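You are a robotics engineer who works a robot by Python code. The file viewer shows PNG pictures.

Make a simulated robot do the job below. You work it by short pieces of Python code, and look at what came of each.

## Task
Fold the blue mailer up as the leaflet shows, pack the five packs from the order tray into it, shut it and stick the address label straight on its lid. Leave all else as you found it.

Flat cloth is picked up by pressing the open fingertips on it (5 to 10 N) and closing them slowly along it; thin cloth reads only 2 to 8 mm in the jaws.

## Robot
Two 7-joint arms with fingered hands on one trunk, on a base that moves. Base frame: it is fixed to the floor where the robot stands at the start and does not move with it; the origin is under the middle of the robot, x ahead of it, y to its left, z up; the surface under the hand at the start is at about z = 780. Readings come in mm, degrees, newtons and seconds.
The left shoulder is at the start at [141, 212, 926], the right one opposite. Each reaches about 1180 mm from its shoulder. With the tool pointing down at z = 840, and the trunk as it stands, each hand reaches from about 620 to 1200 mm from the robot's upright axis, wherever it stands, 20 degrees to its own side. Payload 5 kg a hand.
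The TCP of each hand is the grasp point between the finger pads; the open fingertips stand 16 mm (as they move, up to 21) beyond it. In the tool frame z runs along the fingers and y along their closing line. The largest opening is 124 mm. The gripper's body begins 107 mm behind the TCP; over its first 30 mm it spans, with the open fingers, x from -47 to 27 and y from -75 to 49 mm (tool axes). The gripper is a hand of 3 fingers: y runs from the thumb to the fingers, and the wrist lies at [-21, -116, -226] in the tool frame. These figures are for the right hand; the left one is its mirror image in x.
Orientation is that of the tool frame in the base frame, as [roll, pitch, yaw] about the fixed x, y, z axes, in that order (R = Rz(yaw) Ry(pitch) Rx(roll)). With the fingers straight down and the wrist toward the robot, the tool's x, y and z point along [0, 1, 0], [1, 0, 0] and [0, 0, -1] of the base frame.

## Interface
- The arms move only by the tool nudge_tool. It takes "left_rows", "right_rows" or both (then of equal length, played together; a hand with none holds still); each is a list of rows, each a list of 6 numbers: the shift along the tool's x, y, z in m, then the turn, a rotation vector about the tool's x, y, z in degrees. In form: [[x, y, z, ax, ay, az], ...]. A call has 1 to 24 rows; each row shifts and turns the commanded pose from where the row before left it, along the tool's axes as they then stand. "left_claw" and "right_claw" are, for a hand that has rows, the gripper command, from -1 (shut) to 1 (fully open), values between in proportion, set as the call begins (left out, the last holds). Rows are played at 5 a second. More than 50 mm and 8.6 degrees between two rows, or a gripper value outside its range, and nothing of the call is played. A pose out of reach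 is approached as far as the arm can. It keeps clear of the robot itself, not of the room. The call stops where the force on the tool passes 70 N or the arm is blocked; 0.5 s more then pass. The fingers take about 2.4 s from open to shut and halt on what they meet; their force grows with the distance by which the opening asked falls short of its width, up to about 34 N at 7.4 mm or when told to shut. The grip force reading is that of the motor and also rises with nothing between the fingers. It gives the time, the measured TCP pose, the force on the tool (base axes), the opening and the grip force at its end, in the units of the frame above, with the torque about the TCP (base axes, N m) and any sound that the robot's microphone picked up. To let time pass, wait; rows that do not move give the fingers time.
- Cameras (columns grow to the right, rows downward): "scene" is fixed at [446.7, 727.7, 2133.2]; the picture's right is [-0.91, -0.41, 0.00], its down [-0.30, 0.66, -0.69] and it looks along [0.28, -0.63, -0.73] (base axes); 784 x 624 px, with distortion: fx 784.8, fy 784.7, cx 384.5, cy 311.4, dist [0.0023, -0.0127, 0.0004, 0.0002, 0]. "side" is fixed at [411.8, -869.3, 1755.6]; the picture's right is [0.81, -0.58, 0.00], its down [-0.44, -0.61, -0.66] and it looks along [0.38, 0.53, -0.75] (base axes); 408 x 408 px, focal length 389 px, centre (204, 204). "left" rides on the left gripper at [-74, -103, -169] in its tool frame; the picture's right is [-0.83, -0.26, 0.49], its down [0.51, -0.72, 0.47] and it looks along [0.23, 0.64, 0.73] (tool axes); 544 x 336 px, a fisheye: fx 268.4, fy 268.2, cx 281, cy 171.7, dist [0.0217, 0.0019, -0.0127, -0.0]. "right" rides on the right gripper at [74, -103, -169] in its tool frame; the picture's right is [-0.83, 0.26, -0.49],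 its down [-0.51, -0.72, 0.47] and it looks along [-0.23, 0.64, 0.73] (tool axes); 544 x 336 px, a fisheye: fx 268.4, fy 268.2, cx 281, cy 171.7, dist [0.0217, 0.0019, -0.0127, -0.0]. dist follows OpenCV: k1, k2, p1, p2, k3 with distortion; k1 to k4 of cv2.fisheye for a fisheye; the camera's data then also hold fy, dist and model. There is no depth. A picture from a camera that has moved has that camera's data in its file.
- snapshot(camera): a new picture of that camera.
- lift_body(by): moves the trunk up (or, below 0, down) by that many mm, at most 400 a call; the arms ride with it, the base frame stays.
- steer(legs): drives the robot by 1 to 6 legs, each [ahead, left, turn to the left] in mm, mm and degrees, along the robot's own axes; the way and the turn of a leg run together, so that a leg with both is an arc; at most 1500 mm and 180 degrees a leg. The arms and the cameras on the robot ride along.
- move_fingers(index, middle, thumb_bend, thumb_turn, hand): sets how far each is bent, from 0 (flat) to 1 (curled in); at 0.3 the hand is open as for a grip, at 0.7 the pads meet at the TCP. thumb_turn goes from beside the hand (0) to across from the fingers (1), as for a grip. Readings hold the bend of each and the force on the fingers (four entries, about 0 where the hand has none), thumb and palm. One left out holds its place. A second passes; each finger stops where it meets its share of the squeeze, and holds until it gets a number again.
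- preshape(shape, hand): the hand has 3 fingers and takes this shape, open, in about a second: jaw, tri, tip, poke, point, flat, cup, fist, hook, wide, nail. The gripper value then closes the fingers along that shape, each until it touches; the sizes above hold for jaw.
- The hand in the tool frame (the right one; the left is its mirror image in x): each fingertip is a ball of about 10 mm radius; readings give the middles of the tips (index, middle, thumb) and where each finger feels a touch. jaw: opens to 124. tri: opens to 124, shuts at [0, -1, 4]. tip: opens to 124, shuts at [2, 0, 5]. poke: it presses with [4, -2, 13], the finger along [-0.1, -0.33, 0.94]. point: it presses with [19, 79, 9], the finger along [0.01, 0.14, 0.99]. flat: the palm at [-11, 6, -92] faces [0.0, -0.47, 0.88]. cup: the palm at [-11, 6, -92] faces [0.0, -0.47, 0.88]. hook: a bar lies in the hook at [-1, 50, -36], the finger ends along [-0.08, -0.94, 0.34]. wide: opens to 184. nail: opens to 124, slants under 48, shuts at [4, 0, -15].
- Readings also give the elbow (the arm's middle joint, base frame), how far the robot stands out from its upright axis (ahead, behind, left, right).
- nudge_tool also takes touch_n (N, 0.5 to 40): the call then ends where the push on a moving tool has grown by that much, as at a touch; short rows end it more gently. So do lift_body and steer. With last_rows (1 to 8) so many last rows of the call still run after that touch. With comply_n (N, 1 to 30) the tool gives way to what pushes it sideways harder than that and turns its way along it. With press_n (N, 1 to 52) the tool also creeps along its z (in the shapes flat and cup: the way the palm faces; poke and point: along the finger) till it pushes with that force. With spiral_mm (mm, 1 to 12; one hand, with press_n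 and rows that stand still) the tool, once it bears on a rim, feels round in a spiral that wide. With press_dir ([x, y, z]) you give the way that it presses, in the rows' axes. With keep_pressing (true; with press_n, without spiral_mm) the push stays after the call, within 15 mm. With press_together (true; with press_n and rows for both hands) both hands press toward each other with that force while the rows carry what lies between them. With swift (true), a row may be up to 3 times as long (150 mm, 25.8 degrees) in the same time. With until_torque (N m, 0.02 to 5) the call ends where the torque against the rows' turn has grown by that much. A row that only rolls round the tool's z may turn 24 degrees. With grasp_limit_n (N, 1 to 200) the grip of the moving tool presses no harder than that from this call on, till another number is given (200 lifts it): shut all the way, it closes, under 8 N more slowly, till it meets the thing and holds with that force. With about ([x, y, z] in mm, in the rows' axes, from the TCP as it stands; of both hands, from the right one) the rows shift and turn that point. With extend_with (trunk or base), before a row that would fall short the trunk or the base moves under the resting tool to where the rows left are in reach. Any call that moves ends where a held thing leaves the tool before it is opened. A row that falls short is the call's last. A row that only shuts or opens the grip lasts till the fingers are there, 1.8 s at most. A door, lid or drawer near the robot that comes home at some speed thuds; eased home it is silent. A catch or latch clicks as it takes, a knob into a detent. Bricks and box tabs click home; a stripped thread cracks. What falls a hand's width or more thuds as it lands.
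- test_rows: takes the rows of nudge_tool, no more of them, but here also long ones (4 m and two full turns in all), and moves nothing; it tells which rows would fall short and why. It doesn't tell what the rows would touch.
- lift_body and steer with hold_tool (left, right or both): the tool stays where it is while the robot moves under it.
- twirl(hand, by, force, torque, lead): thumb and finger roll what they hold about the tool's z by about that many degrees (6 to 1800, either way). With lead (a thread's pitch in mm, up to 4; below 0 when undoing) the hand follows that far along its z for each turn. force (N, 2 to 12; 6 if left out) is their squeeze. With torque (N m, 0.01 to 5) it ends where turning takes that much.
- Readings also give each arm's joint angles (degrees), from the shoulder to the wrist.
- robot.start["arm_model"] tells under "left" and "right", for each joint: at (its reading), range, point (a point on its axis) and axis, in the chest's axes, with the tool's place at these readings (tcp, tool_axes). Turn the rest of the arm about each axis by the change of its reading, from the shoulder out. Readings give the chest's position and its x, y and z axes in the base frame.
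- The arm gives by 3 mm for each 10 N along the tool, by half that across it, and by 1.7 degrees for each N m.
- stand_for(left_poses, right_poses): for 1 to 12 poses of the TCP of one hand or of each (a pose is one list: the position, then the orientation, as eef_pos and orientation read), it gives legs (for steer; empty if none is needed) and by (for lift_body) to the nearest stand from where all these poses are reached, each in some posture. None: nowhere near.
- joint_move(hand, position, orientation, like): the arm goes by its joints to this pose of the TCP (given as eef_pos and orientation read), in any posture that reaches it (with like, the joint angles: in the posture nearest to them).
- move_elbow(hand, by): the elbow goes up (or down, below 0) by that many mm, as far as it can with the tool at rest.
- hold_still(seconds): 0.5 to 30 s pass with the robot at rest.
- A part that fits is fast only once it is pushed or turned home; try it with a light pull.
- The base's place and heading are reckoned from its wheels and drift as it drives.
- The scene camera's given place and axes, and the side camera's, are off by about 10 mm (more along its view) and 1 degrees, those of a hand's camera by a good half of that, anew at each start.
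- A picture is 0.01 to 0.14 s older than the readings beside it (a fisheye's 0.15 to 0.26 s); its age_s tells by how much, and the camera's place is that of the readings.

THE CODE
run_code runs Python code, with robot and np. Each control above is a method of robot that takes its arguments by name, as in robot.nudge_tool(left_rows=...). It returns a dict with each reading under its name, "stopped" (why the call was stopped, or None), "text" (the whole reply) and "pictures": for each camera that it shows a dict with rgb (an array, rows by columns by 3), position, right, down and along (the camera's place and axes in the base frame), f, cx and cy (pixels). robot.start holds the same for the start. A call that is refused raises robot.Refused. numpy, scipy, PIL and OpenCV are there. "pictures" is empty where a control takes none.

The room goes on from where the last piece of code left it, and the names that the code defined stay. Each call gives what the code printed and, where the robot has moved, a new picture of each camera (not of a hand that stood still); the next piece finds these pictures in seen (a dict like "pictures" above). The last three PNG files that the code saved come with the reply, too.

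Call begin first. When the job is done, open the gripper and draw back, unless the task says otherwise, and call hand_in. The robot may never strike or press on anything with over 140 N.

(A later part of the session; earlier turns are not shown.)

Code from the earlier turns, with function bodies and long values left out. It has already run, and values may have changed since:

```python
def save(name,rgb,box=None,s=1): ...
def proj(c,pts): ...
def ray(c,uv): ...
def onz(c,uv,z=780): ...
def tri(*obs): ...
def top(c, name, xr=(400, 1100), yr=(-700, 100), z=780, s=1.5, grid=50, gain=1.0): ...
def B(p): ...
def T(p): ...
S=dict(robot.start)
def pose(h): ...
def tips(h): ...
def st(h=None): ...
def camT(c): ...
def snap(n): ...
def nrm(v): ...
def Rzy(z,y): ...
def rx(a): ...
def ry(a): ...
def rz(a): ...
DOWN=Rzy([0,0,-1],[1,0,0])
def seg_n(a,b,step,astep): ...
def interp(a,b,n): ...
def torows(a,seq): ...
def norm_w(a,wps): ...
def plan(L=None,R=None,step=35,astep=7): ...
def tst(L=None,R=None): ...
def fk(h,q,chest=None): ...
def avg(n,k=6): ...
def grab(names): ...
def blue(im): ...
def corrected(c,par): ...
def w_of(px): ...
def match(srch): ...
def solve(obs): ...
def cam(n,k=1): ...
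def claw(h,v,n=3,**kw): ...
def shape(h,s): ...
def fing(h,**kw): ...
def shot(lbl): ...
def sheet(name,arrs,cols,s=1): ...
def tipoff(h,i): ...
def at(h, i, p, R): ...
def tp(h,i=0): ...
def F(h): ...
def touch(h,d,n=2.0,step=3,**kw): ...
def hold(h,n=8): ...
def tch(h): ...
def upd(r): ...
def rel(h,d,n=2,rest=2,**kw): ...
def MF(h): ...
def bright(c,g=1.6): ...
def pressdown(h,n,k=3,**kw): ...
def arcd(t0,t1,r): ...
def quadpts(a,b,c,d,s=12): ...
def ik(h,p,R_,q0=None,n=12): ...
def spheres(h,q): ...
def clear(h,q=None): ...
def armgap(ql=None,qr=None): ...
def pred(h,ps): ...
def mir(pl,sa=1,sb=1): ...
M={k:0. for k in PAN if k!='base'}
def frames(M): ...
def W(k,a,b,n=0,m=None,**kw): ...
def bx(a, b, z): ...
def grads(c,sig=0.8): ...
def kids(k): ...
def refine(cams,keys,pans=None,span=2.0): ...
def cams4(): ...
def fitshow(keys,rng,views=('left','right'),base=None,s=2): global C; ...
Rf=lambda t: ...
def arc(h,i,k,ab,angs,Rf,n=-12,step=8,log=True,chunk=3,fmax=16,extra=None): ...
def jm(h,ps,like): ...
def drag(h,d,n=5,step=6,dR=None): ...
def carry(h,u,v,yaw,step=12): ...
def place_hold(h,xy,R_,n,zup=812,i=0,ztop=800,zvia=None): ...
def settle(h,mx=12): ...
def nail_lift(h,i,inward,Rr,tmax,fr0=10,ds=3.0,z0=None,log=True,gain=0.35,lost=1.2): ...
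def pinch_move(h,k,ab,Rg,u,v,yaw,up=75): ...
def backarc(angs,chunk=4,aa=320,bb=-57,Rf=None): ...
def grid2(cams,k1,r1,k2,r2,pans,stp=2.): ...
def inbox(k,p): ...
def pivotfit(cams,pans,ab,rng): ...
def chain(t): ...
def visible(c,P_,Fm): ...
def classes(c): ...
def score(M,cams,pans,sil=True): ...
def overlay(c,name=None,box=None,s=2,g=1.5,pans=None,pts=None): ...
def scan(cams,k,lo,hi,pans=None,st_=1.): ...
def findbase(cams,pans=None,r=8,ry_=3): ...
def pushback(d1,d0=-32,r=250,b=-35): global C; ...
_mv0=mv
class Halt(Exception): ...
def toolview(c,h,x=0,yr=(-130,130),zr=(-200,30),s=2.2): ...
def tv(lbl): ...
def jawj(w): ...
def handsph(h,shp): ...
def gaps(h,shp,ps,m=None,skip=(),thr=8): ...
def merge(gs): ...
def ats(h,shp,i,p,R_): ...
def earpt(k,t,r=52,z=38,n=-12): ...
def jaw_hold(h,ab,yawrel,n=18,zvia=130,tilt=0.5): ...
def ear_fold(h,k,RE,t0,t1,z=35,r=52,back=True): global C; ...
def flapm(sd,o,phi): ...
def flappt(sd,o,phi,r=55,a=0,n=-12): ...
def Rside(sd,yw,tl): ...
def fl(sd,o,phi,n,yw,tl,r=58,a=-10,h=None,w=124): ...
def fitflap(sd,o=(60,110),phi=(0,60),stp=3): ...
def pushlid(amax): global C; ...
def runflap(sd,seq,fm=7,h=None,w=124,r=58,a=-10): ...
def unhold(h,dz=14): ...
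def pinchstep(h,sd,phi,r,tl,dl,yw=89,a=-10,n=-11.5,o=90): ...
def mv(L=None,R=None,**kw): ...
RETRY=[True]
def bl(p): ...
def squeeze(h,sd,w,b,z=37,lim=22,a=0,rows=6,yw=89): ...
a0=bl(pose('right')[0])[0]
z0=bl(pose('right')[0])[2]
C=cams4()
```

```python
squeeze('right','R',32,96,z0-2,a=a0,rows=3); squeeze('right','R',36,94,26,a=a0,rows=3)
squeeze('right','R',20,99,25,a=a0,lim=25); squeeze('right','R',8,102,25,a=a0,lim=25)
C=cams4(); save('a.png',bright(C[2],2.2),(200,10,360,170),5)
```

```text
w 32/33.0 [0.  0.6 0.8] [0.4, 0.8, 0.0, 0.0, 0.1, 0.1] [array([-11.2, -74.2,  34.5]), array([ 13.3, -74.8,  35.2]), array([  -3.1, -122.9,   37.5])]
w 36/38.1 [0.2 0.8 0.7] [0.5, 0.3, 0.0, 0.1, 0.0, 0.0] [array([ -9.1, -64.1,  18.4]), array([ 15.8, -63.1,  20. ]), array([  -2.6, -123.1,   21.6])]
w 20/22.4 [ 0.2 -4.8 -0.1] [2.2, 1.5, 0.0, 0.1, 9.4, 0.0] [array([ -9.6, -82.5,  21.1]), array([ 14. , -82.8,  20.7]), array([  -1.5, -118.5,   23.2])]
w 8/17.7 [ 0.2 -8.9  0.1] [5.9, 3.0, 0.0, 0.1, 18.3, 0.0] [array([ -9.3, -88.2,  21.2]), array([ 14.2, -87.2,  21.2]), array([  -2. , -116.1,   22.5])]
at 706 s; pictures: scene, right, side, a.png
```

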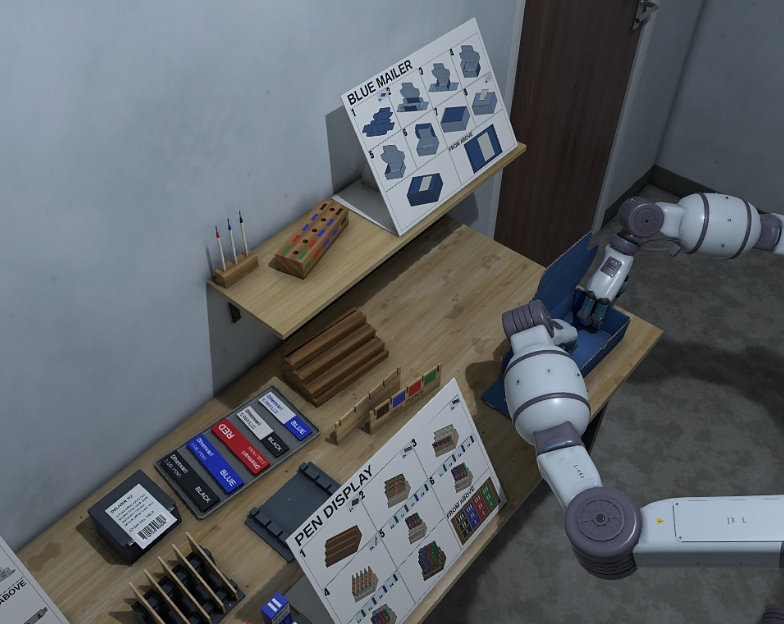

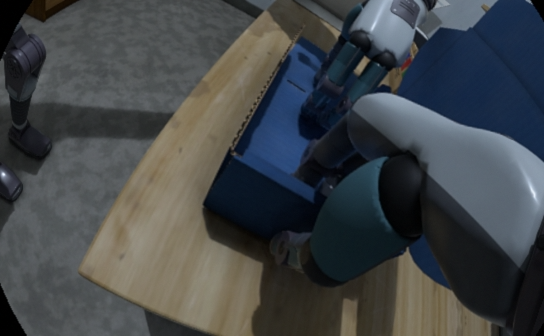

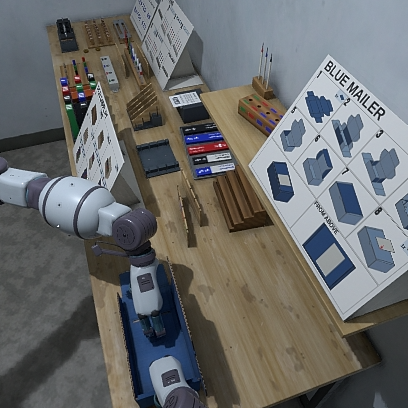

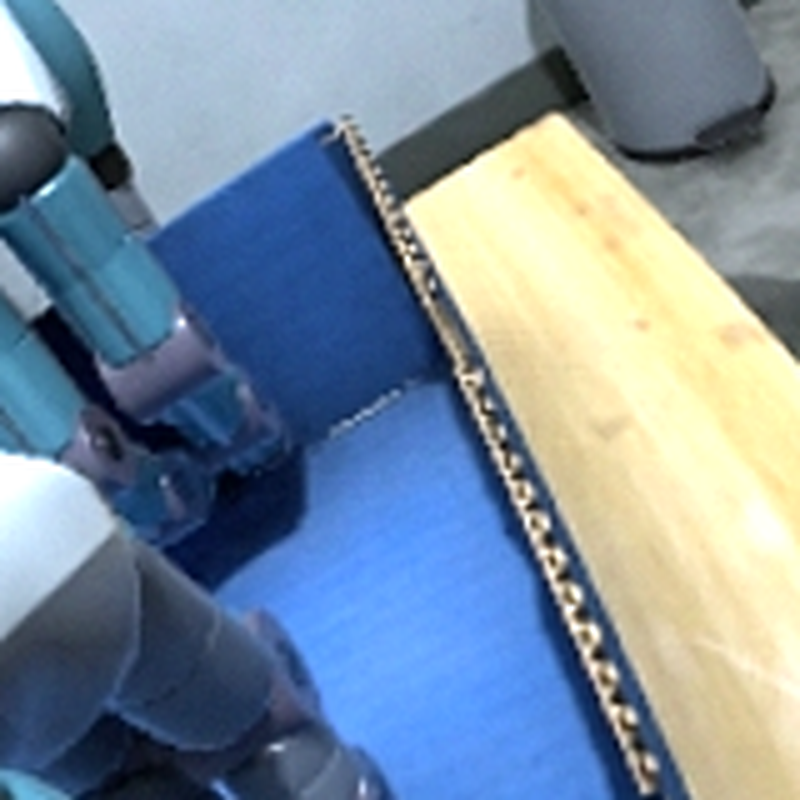

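```python
for b in(104,106,108):
    squeeze('right','R',0,b,25,a=a0,lim=25,rows=3); print([l for l in S['text'].split('\n') if 'sound' in l or 'click' in l or 'hear' in l])
    if MF('right')[1]>5: break
C=cams4(); save('a.png',bright(C[2],2.2),(200,10,360,170),5)
```

```text
w 0/12.2 [ 0.5 -9.1 -0.8] [6.9, 4.6, 0.0, 0.1, 20.5, 0.1] [array([ -8.7, -91.8,  21. ]), array([ 14.4, -90. ,  21.2]), array([  -1.4, -115.6,   22.4])]
[]
w 0/12.2 [ 0.9 -5.8 -0.8] [8.0, 5.6, 0.0, 0.0, 19.3, 0.1] [array([ -7.9, -92.1,  23. ]), array([ 15.3, -90.1,  23.2]), array([  -0.4, -115.8,   24.6])]
[]
w 0/12.2 [ 2.8 -1.1  0.1] [10.1, 7.1, 0.1, 0.0, 17.7, 0.0] [array([-12.3, -91.7,  22.6]), array([ 12.1, -91.6,  21.2]), array([  -3.5, -114.9,   23.6])]
[]
at 711 s; pictures: scene, right, side, a.png
```

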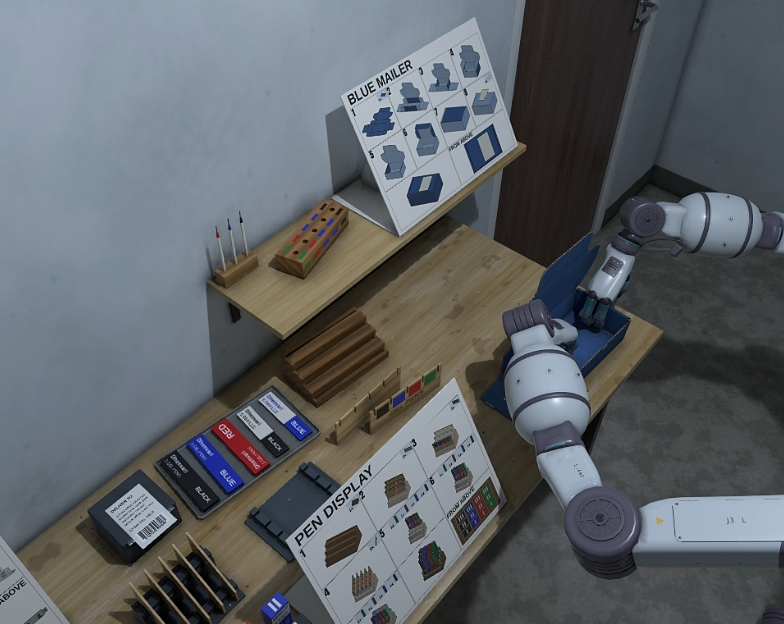

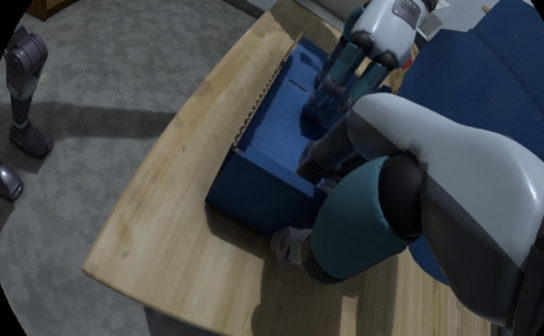

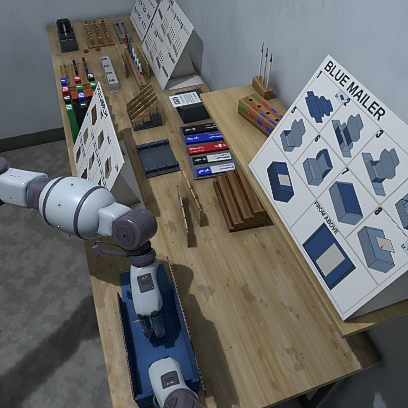

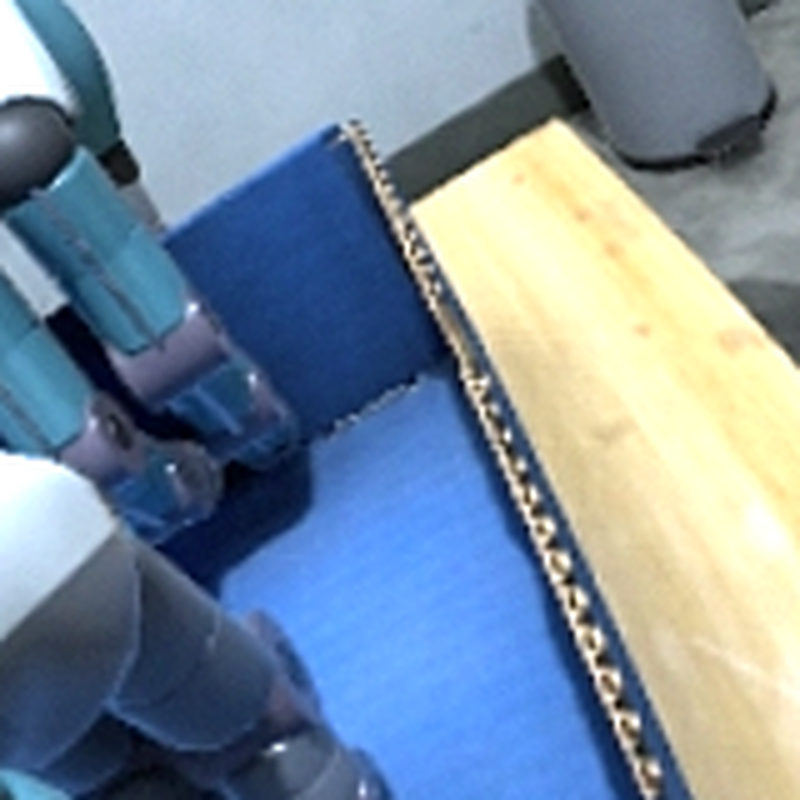

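```python
print([k for k in S if not k.startswith(('left_','right_'))])
squeeze('right','R',30,104,25,a=a0,lim=200,rows=4); squeeze('right','R',60,100,27,a=a0,lim=200,rows=4)
mv(R=[pose('right')[0]+[0,0,90],(pose('right')[0]+[-20,-70,130],pose('right')[1])],step=20,quiet=True)
C=cams4(); print(fitflap('R',(60,100),(110,190)),refine(C,['u','v','yaw','Bk','lid','F'],None,2))
sheet('a.png',[overlay(C[3],None,(60,60,330,336),2.7,1.8),overlay(C[2],None,(180,0,380,200),3.7,2.2,pans=[])],2)
```

```text
['stopped', 'text', 'clock', 'trunk travel left (down, up)', 'robot x, y, heading', 'stands out', 'chest position', 'chest axes', 'pictures', 'arm_model', "left joints allow a turn about the tool's z of", "right joints allow a turn about the tool's z of", 'stopped in row 7 (left hand)', 'stopped in row 9 (right hand)', 'stopped in row 4 (right hand)', 'stopped in row 6 (right hand)', 'stopped in row 2 (left hand)', 'right hand out of reach, approached as far as the arm can', 'stopped in row 5 (left hand)', 'stopped in row 4 (left hand)', 'stopped in row 7 (right hand)', 'stopped in row 3 (left hand)', 'stopped in row 3 (right hand)']
  >> ['heard: click, click']
w 30/29.9 [-0.  -0.2  0.1] [0.0, 0.1, 0.1, 0.0, 0.0, 0.0] [array([ -9.2, -79.5,  20.1]), array([ 15.3, -78.1,  20.5]), array([  -2.1, -129.5,   22.6])]
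w 60/57.7 [-0.   0.4 -0.2] [0.0, 0.1, 0.0, 0.0, 0.1, 0.1] [array([ -8.9, -60.6,  23.2]), array([ 15.3, -61.1,  22.4]), array([  -1.4, -141.5,   23.7])]
{'oR': 92.3, 'sR': 92.8, 'iR': 84.1} {'u': 653.2, 'v': -347.0, 'yaw': -2.9, 'Bk': 87.1, 'lid': 6.1, 'F': 89.7}
at 717 s; pictures: scene, right, side, a.png
```

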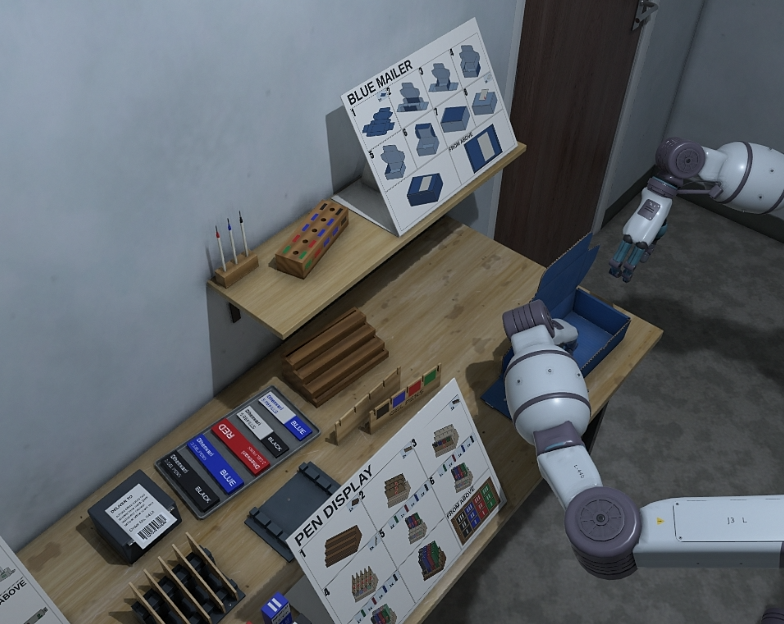

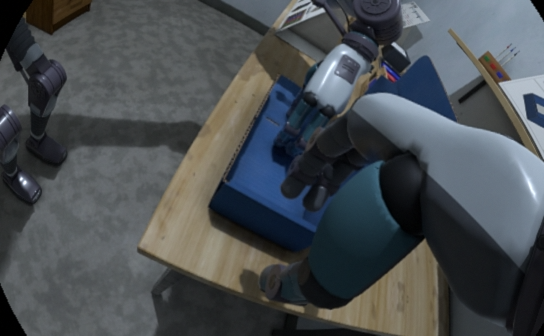

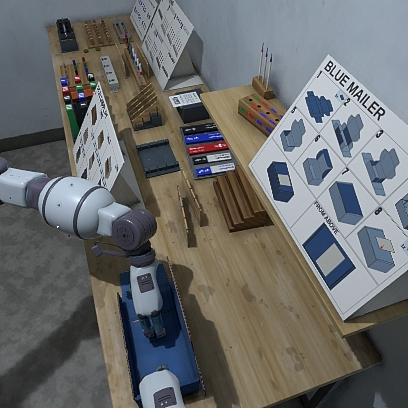

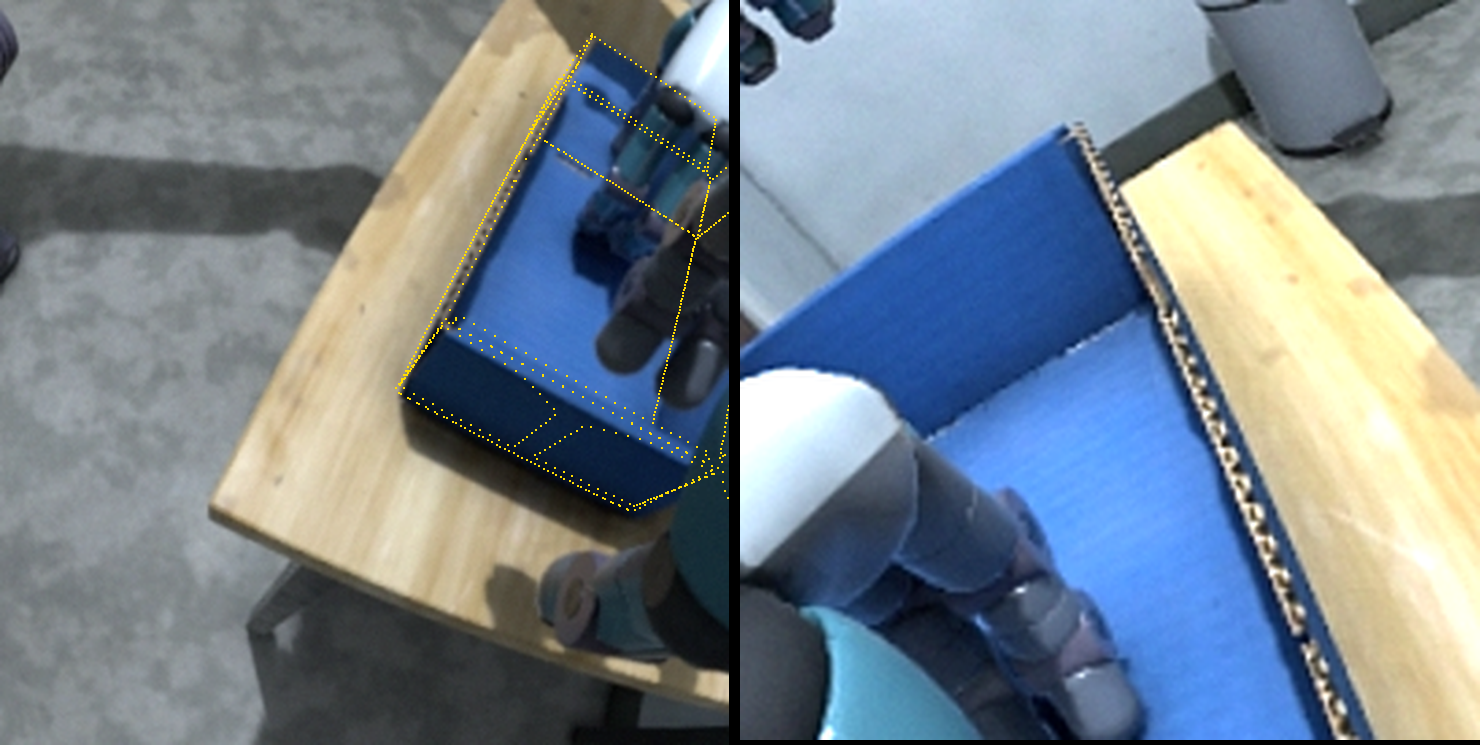

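```python
unhold('left',20); mv(L=[pose('left')[0]+[-5,0,100],([520,-100,980],rz(-45)@DOWN),([430,-40,1000],rz(-30)@DOWN)],quiet=True); print(clear('left'))
mv(R=[([560,-470,950],rz(30)@DOWN),([570,-400,930],rz(-3)@DOWN)],quiet=True)
claw('right',-0.2,4)
C=cams4(); print(refine(C,['u','v','yaw','Bk','lid','F'],None,2))
pinch_move('right','F',(-115,-35),rz(M['yaw'])@DOWN,625,-405,32)
mv(R=[([560,-480,960],rz(40)@DOWN)],quiet=True)
C=cams4(); print(findbase(C),refine(C,['u','v','yaw','Bk','lid','F'],None,2))
sheet('a.png',[overlay(C[3],None,(0,0,330,336),2.2,1.6),overlay(C[2],None,(220,0,544,336),2.2,1.6)],2)
```

```text
{}
{'u': 652.3, 'v': -347.0, 'yaw': -3.0, 'Bk': 87.2, 'lid': 6.2, 'F': 89.2}
0.0 [4.0, 5.9, 0.0, 0.0, 10.0, 0.0] [-0.1 -0.2 -0.7]
right p [ 583.2 -472.9  827.6] y [0.85, 0.53, 0.0] z [0.0, 0.0, -1.0] F [0.3 0.1 0.6] w 0.0 g 10.2 elb [ 220. -897. 1042.] q [90.0, 58.0, -68.0, 116.0, 57.0, -59.0, 28.0]
{'u': 632.2, 'v': -412.0, 'yaw': 24.4} {'u': 632.3, 'v': -411.9, 'yaw': 24.4, 'Bk': 87.4, 'lid': 7.3, 'F': 88.6}
at 741 s; pictures: scene, right, left, side, a.png
```

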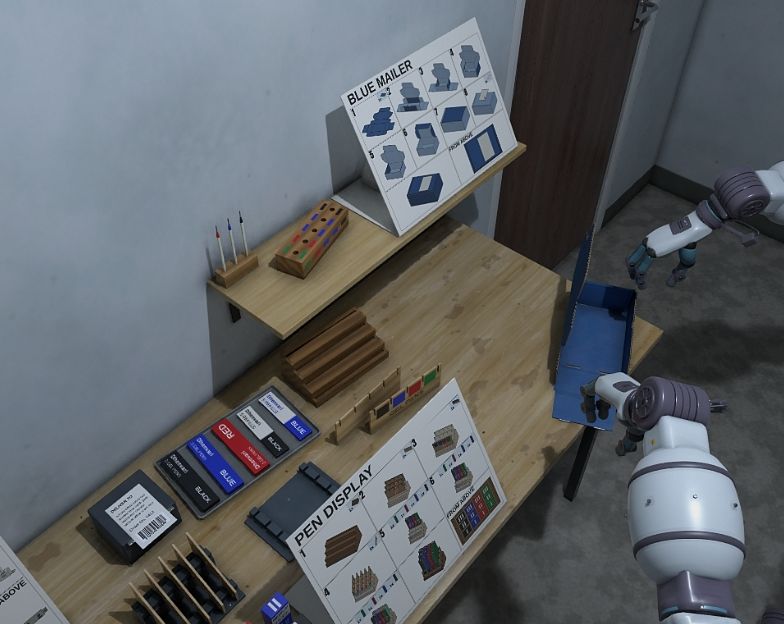

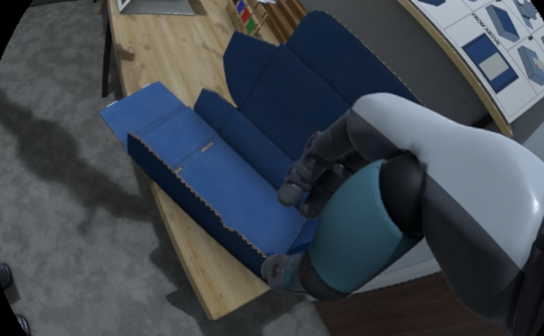

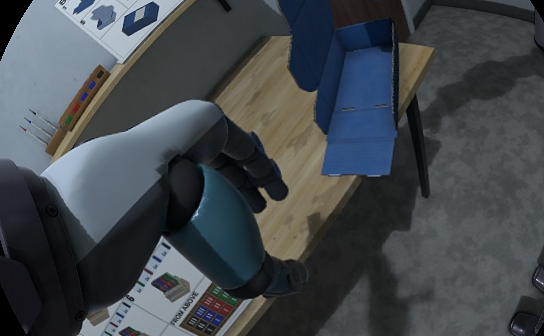

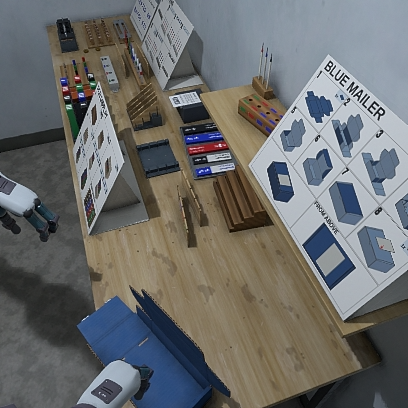

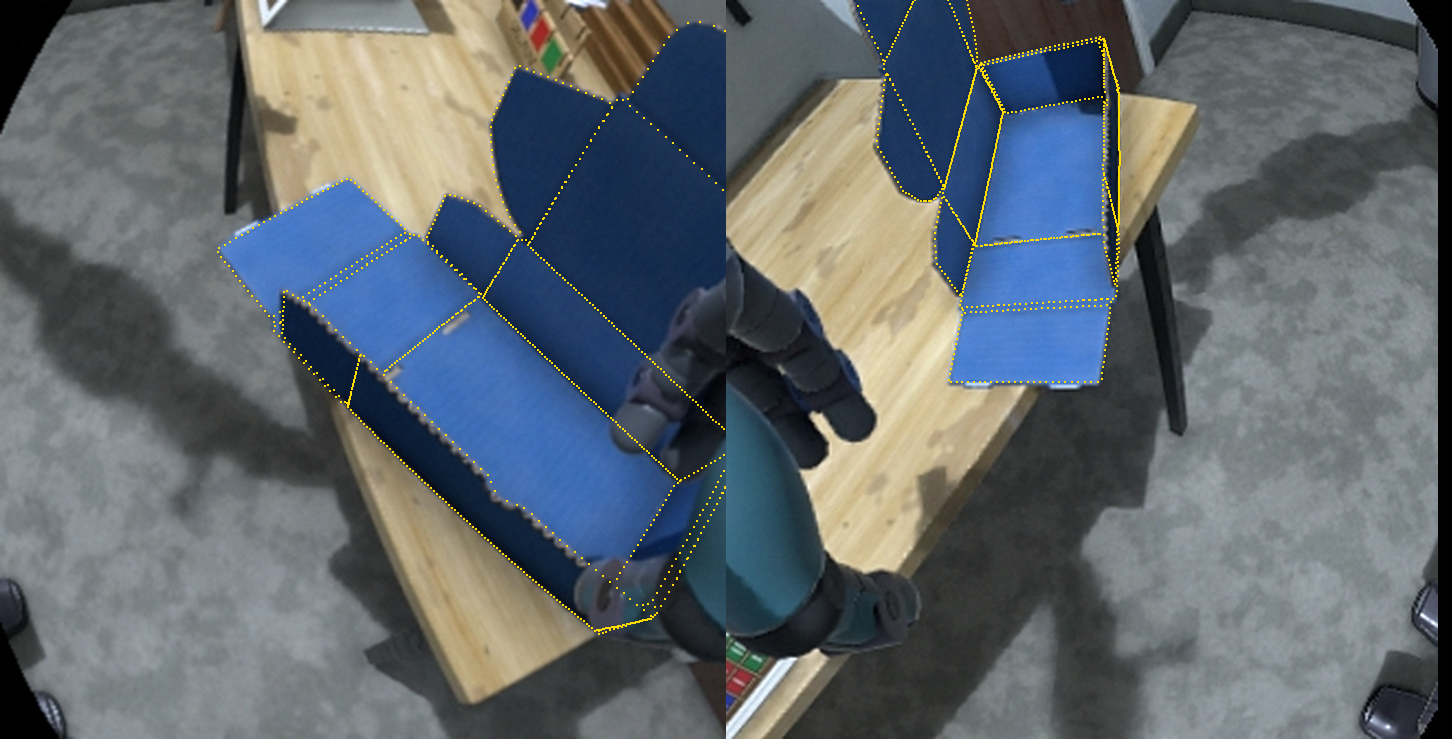

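```python
M.update(oR=90,sR=90,iR=90,eBR=90,eFR=90)
for ab,yr,w in(((-8,-25),60,45),((-8,-25),70,45),((-5,-52),40,20),((-5,-52),55,15),((0,-55),25,25)):
    RJ=rz(M['yaw']+yr)@DOWN; print(ab,yr,w,{k:v for k,v in gaps('right',w,(bx(*ab,18),RJ)).items() if k[1] not in('base','table')}); pred('right',(bx(*ab,16),RJ))
def handgap(shl,psl,shr,psr):
    a,A,ra=handsph('left',shl);b,B_,rb_=handsph('right',shr);A=A@psl[1].T+psl[0];B_=B_@psr[1].T+psr[0]
    d=np.linalg.norm(A[:,None]-B_[None],axis=2)-ra[:,None]-rb_[None]; i,j=np.unravel_index(d.argmin(),d.shape); return round(d[i,j]),a[i],b[j]
REL=rz(M['yaw']-80)@ry(-20)@DOWN
hr=(bx(-8,-25,18),rz(M['yaw']+60)@DOWN)
for k,oth in(('eBL',{}),('eFL',{'eBL':90})):
    pp=[ats('left','point',0,earpt(k,t,55,22),REL) for t in range(0,131,10)]
    print(merge([gaps('left','point',p_,{**M,**oth,k:t},skip=[('i3',k)],thr=5) for p_,t in zip(pp,range(0,131,10))]),min(handgap('point',p_,45,hr) for p_ in pp))
    pred('left',(pp[0][0]+rz(M['yaw'])@[0,75,25],REL));pred('left',pp[-1])
```

```text
(-8, -25) 60 45 {}
right q [93.0, 45.0, -67.0, 90.0, 97.0, -65.0, -48.0] err 0.0 {'table': (81, 'hand')}
(-8, -25) 70 45 {}
right q [94.0, 43.0, -67.0, 86.0, 101.0, -71.0, -59.0] err 0.0 {'table': (81, 'hand')}
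(-5, -52) 40 20 {}
right q [92.0, 49.0, -67.0, 95.0, 87.0, -57.0, -26.0] err 0.0 {'table': (81, 'hand')}
(-5, -52) 55 15 {('t0', 'sR'): 4, ('t1', 'sR'): 6, ('t0', 'iR'): 4, ('t1', 'iR'): 6}
right q [93.0, 46.0, -66.0, 89.0, 96.0, -64.0, -46.0] err 0.0 {'table': (81, 'hand')}
(0, -55) 25 25 {}
right q [92.0, 50.0, -68.0, 99.0, 74.0, -54.0, -5.0] err 0.0 {'table': (81, 'hand')}
{('i2', 'eBL'): -1} (45, 'i3', 'i2')
left q [86.0, 65.0, -72.0, 108.0, 100.0, -28.0, -33.0] err 0.0 {'penleaf': (62, 'hand')}
left q [89.0, 50.0, -77.0, 109.0, 64.0, -28.0, 3.0] err 0.0 {'table': (69, 'hand')}
{('i2', 'eFL'): 0} (48, 'i3', 'i2')
left q [83.0, 72.0, -78.0, 130.0, 58.0, -22.0, 8.0] err 0.0 {}
left q [87.0, 50.0, -77.0, 114.0, 55.0, -29.0, 12.0] err 0.0 {'table': (67, 'hand')}
at 741 s; pictures: none, as the robot has not moved
```

```python
claw('right',45/62-1,5); shape('left','point'); settle('left')
mv(R=[(bx(-25,-25,170),rz(M['yaw']+60)@DOWN)],quiet=True)
jaw_hold('right',(-8,-25),60)
mv(L=[([480,-100,900],REL)],quiet=True)
ear_fold('left','eBL',REL,0,128,z=22,r=55)
print(refine(C,['u','v','yaw','Bk','lid','F','eBL'],None,2))
sheet('a.png',[overlay(C[3],None,(0,0,330,336),2.2,1.8),overlay(C[2],None,(220,0,544,336),2.2,1.8)],2)
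```

```text
left [[-18.8, 77.6, 0.1], [14.3, -7.7, -70.3], [-23.2, 37.6, -32.0]] [0.28, 1.0, 1.0, 0.87]
{}
right q [92.0, 45.0, -66.0, 90.0, 96.0, -67.0, -48.0] err 0.0 {'table': (80, 'hand')}
  >> ["stopped in row 4 (right hand): the force on the tool changed by as much as was asked; the commanded pose now lies on the row's line, as far along as the tool got"]
[[623.6, -404.7, 783.1], [647.4, -410.0, 783.0], [625.8, -475.6, 784.1]] [12.9, 0.4, 0.0, 0.0, 4.3, 0.0] {'table': (84, 'hand')}
eBL 43 [ 1.2  0.8 -0.2] [[605.1, -264.2, 800.0], None, None]
eBL 85 [-0.   0.3 -0.6] [[598.2, -306.8, 800.8], None, None]
eBL 128 [-0.7  0.5  0.1] [[630.0, -339.2, 803.4], None, None]
pushed ('eBL', 131.0)
rest ('eBL', 88.0)
{'u': 632.6, 'v': -409.7, 'yaw': 24.5, 'Bk': 87.7, 'lid': 6.8, 'F': 87.8, 'eBL': 88.3}
at 769 s; pictures: scene, right, left, side, a.png
```

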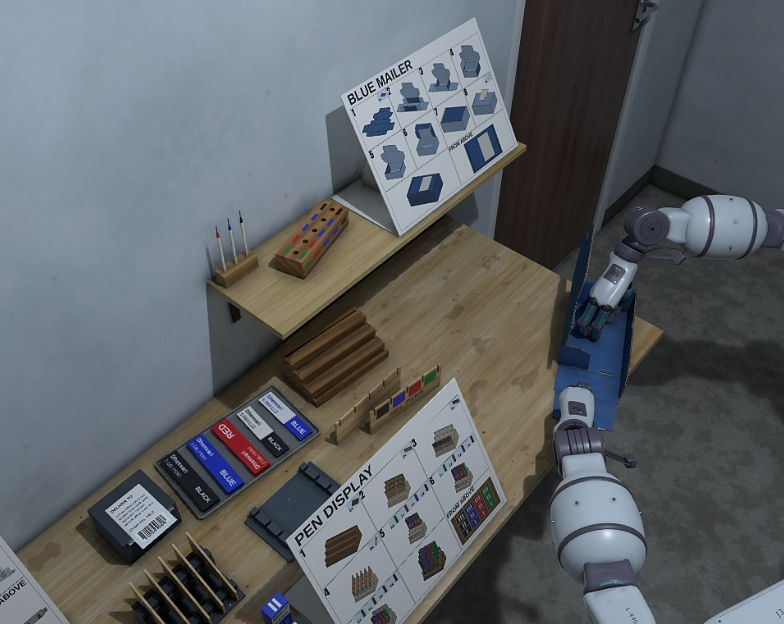

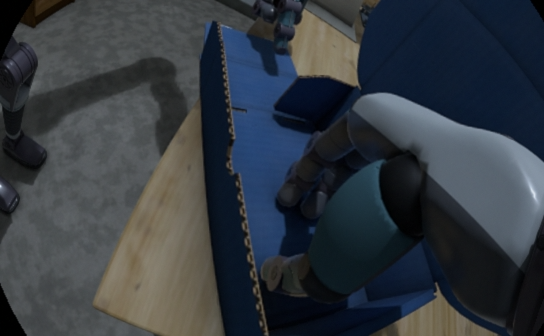

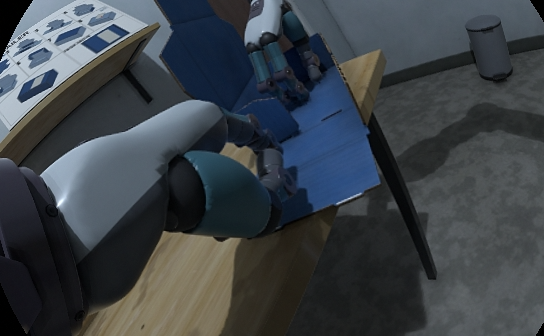

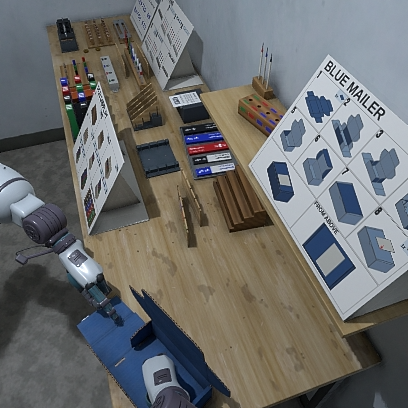

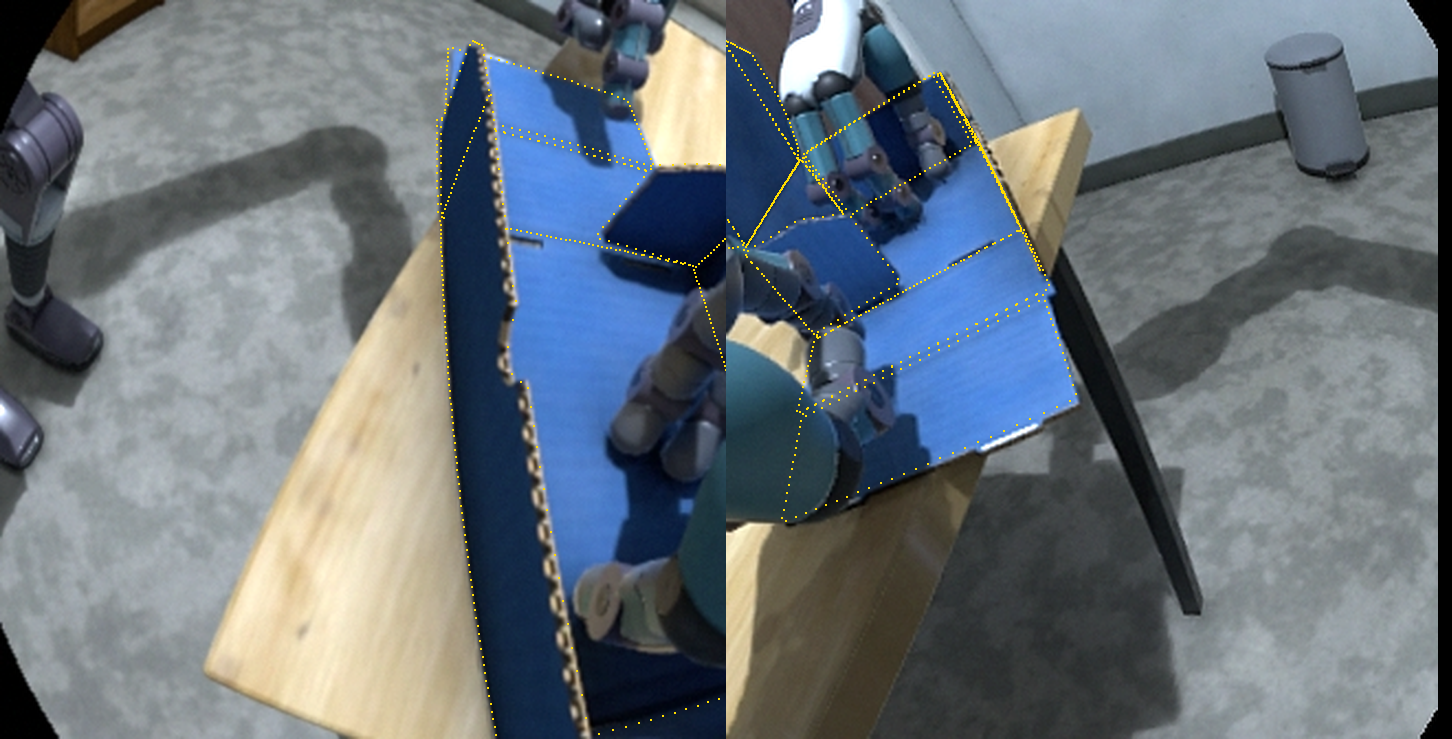

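```python
out=rz(M['yaw'])@np.array([0,1.,0]); p=pose('left')[0]; s=at('left',0,earpt('eFL',0,55,22,-24),REL)
mv(L=[p+out*40+[0,0,65],(s[0]+out*85+[0,0,70],REL)],quiet=True)
ear_fold('left','eFL',REL,0,128,z=22,r=55)
Rp=rz(M['yaw']-50)@ry(-25)@DOWN
w0=at('left',0,bx(30,112,175),Rp)
print(gaps('left','point',w0),handgap('point',at('left',0,bx(100,112,170),Rp),45,pose('right')),armgap(pred('left',w0),None))
mv(L=[pose('left')[0]+out*20+[0,0,100],w0],quiet=True)
for a_ in(60,72,84,96):
    w_=at('left',0,bx(a_,112,175-0.002*(a_-50)**2),Rp); mv(L=[w_,w_,w_],step=6,quiet=True); print(a_,MF('left'),tch('left'))
    if np.linalg.norm(MF('left'))>4.5: break
C=cams4(); print('pushed',grid2(C,'Bk',(76,92),'lid',(-30,10),['Bk','lid','wL','wR','tuck'],2))
mv(L=[w0],step=12,quiet=True)
C=cams4(); print('rest',grid2(C,'Bk',(76,92),'lid',(-16,12),['Bk','lid','wL','wR','tuck'],2),refine(C,['u','v','yaw','Bk','lid','tuck','wL','eBL','eFL','F'],None,2))
```

```text
eFL 43 [-1.   0.2 -0.2] [[539.6, -292.8, 800.6], None, None]
eFL 85 [-0.2  1.1  0.4] [[573.0, -315.3, 801.6], None, None]
eFL 128 [0.2 0.7 0. ] [[582.4, -356.1, 800.4], None, None]
pushed ('eFL', 128.0)
rest ('eFL', 90.0)
left q [81.0, 49.0, -59.0, 131.0, 24.0, -62.0, 52.0] err 0.0 {}
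{} (125, 'i3', 'm1') (173, 'hand', 'hand')
60 [-0.4 -0.1 -0.2] [[651.1, -283.7, 951.3], None, None]
72 [-0.6 -0.2 -0.1] [[661.4, -278.9, 950.0], None, None]
84 [-1.3 -0.3  0. ] [[675.0, -273.5, 951.4], None, None]
96 [-0.8 -0.6  0.2] [[685.5, -268.9, 948.2], None, None]
pushed (np.int64(84), np.int64(-12))
rest (np.int64(84), np.int64(-2)) {'u': 632.8, 'v': -409.8, 'yaw': 24.2, 'Bk': 83.7, 'lid': -1.9, 'tuck': 3.2, 'wL': 1.5, 'eBL': 89.6, 'eFL': 87.7, 'F': 87.5}
at 794 s; pictures: scene, left, side
```

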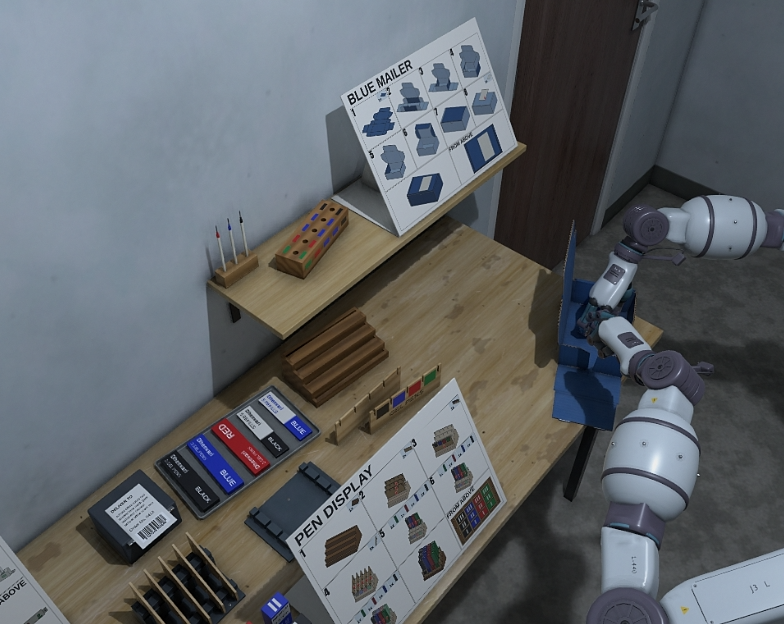

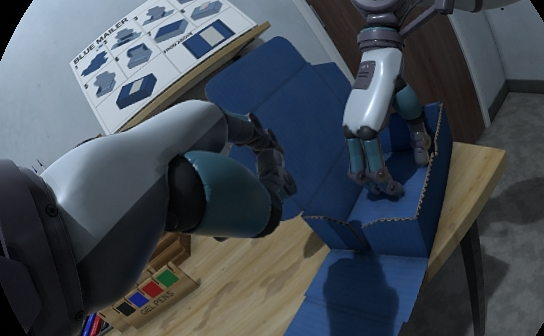

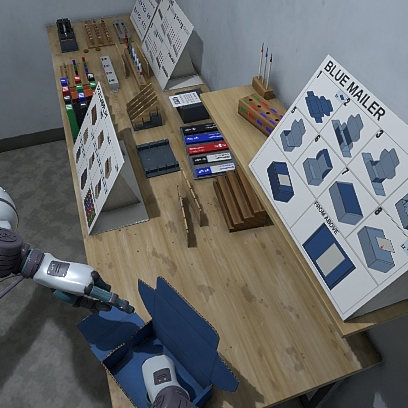

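```python
M['wL']=0
mv(L=[(bx(-40,230,170),Rp)],quiet=True)
shape('left','jaw'); claw('left',1,6); settle('left')
s0=fl('L',0,0,-32,55,50,r=115,a=-50); s1=fl('L',0,0,-28,55,50,r=60,a=-48)
q=pred('left',s0); up=(s0[0]+[0,0,120],s0[1])
print(merge([gaps('left',124,x) for x in interp(pose('left'),up,8)+interp(up,s0,6)+interp(s0,s1,6)]))
seqL=[(4,4,-16,55,50,-48),(10,10,-13,55,50,-46),(20,20,-12,57,48,-42),(35,24,-12,62,43,-32),(50,24,-12,66,37,-22),(62,24,-12,72,31,-14),(72,24,-12,75,27,-10),(82,24,-12,78,23,-10),(90,24,-12,80,20,-10),(91,36,-12,82,17,-10)]
for x in seqL:
    ps=fl('L',*x[:5],a=x[5]); q,e=ik('left',*ps,q0=q); print(x[:2],q.round(),round(e,1),clear('left',q),handgap(124,ps,45,pose('right')),gaps('left',124,ps,{**M,**flapm('L',*x[:2])},thr=4))
tst(L=[up,s0,s1])
```

```text
left [[-9.2, 71.2, 3.4], [15.8, 72.6, 5.0], [-0.4, -72.7, 1.6]] [0.3, 0.3, 0.33, 0.97]
left q [22.0, 60.0, -39.0, 121.0, -94.0, -22.0, 133.0] err 0.0 {}
{('m2', 'iL'): 7, ('m3', 'iL'): 7}
(4, 4) [ 28.  55. -41. 124. -71. -20. 110.] 0.0 {'table': (88, 'hand')} (218, 'i3', 'i2') {('i2', 'iL'): -1, ('i3', 'iL'): -1, ('m2', 'iL'): 3, ('m3', 'iL'): 2}
(10, 10) [ 30.  57. -42. 126. -65. -22. 105.] 0.0 {} (212, 'i3', 'i1') {('i2', 'iL'): -1, ('i3', 'iL'): -1, ('m3', 'iL'): 3}
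(20, 20) [ 39.  62. -48. 130. -50. -23.  97.] 0.0 {} (198, 'i3', 'i1') {('i2', 'iL'): 3, ('i3', 'iL'): 1}
(35, 24) [ 57.  66. -60. 131. -28. -22.  84.] 0.0 {} (177, 'i3', 'i1') {('i3', 'iL'): 1}
(50, 24) [ 79.  67. -75. 131.  -3. -23.  70.] 0.0 {} (151, 'i3', 'i1') {('i3', 'iL'): 1}
(62, 24) [101.  65. -91. 128.  21. -20.  54.] 0.0 {} (127, 'i3', 'i1') {('i3', 'iL'): 1}
(72, 24) [ 113.   61. -101.  125.   34.  -19.   47.] 0.0 {} (105, 'i3', 'i1') {('i3', 'iL'): 0}
(82, 24) [ 123.   56. -109.  122.   46.  -19.   40.] 0.0 {} (82, 'i3', 'i1') {('i3', 'iL'): 0}
(90, 24) [ 129.   52. -114.  120.   54.  -18.   36.] 0.0 {} (64, 'i3', 'i1') {('i3', 'iL'): 0, ('m3', 'iL'): 4}
(91, 36) [ 134.   47. -120.  117.   63.  -16.   31.] 0.0 {} (49, 'i3', 'i1') {('i3', 'iL'): 0, ('m3', 'iL'): 2}
every row is in reach
left fingertips at the last pose, as now bent (base frame): [[409.0, -337.0, 753.0], [429.0, -321.0, 753.0], [353.0, -262.0, 645.0]]
at 799 s; pictures: scene, left, side
```

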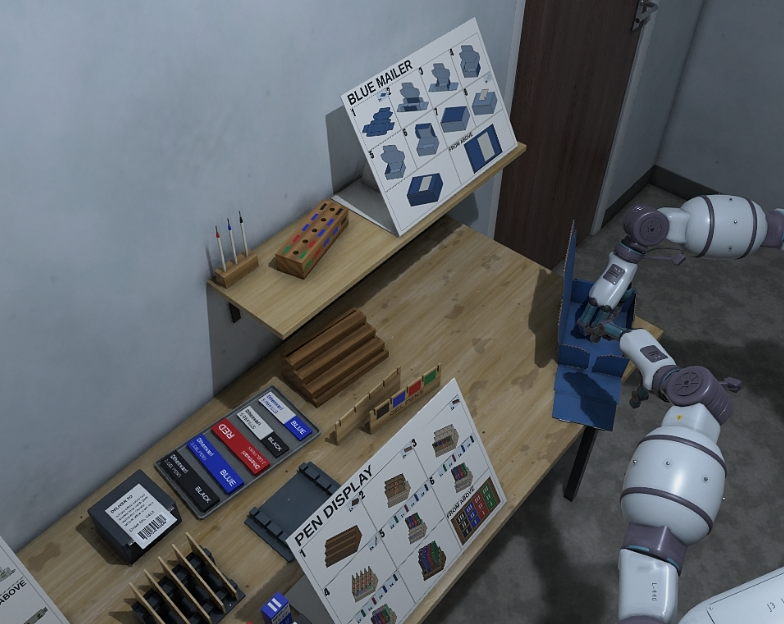

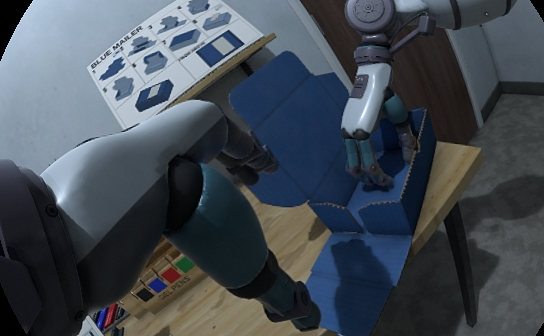

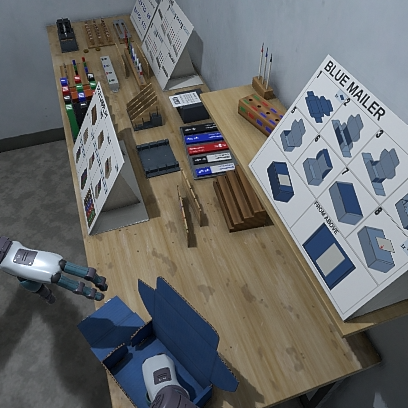

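```python
mv(L=[up,s0]); mv(L=[s1],step=10,quiet=True); print(tch('left'),tips('left'))
for x in seqL:
    runflap('L',[x[:5]],a=x[5])
    if np.linalg.norm(MF('left'))>5: break
C=cams4(); print(fitflap('L',(70,110),(0,60)),refine(C,['u','v','yaw','Bk','lid','F'],None,2))
sheet('a.png',[overlay(C[3],None,(100,0,430,336),2.2,1.8),overlay(C[2],None,(220,0,544,336),2.2,1.8)],2)
```

```text
left p [ 427.1 -123.8  695.3] y [0.55, -0.33, 0.77] z [0.66, -0.39, -0.64] F [ 0.5 -0.2 -0.4] w 118.5 g 0.1 elb [-25. 330. 947.] q [33.0, 65.0, -53.0, 121.0, -90.0, -30.0, 133.0]
None [[ 487.7 -205.8  753.1]
 [ 502.9 -185.2  754.1]
 [ 411.6 -149.8  645.5]]
(4, 4) [-0.4  0.3 -0.5] [None, [497.2, -188.2, 803.3], None] [8.5, 0.0, 0.1, 0.1, 10.0, 0.1]
(10, 10) [-0.7  0.8 -0.1] [None, [504.2, -189.9, 820.1], None] [16.6, 0.0, 0.0, 0.0, 1.2, 0.0]
(20, 20) [-0.7  0.2 -1.1] [[497.7, -220.3, 845.4], None, None] [13.4, 0.1, 0.1, 0.1, 4.3, 0.0]
(35, 24) [-0.4  0.7 -0.9] [[523.8, -242.5, 872.2], None, None] [14.5, 0.0, 0.0, 0.1, 3.5, 0.1]
(50, 24) [-0.4  0.4 -0.2] [[543.1, -263.4, 897.7], None, None] [12.1, 0.1, 0.0, 0.0, 5.6, 0.1]
(62, 24) [-0.6  0.9 -0.4] [[557.9, -281.4, 908.7], None, None] [10.0, 0.0, 0.0, 0.1, 8.9, 0.0]
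(72, 24) [ 0.   0.4 -0.3] [[571.6, -302.6, 913.3], None, None] [8.5, 0.0, 0.0, 0.0, 10.1, 0.0]
(82, 24) [-0.1  0.8  0.1] [[579.6, -320.8, 916.0], None, None] [13.6, 0.0, 0.0, 0.0, 3.9, 0.0]
(90, 24) [-0.2  0.9  0.5] [[585.1, -337.9, 913.4], None, None] [11.5, 0.1, 0.0, 0.1, 6.9, 0.1]
(91, 36) [-0.4  0.9  1.1] [[591.1, -353.1, 910.5], None, None] [13.0, 0.0, 0.0, 0.0, 5.6, 0.1]
{'oL': 90.1, 'sL': 28.0, 'iL': 12.3} {'u': 632.8, 'v': -409.8, 'yaw': 24.2, 'Bk': 83.7, 'lid': -1.8, 'F': 87.6}
at 819 s; pictures: scene, left, side, a.png
```

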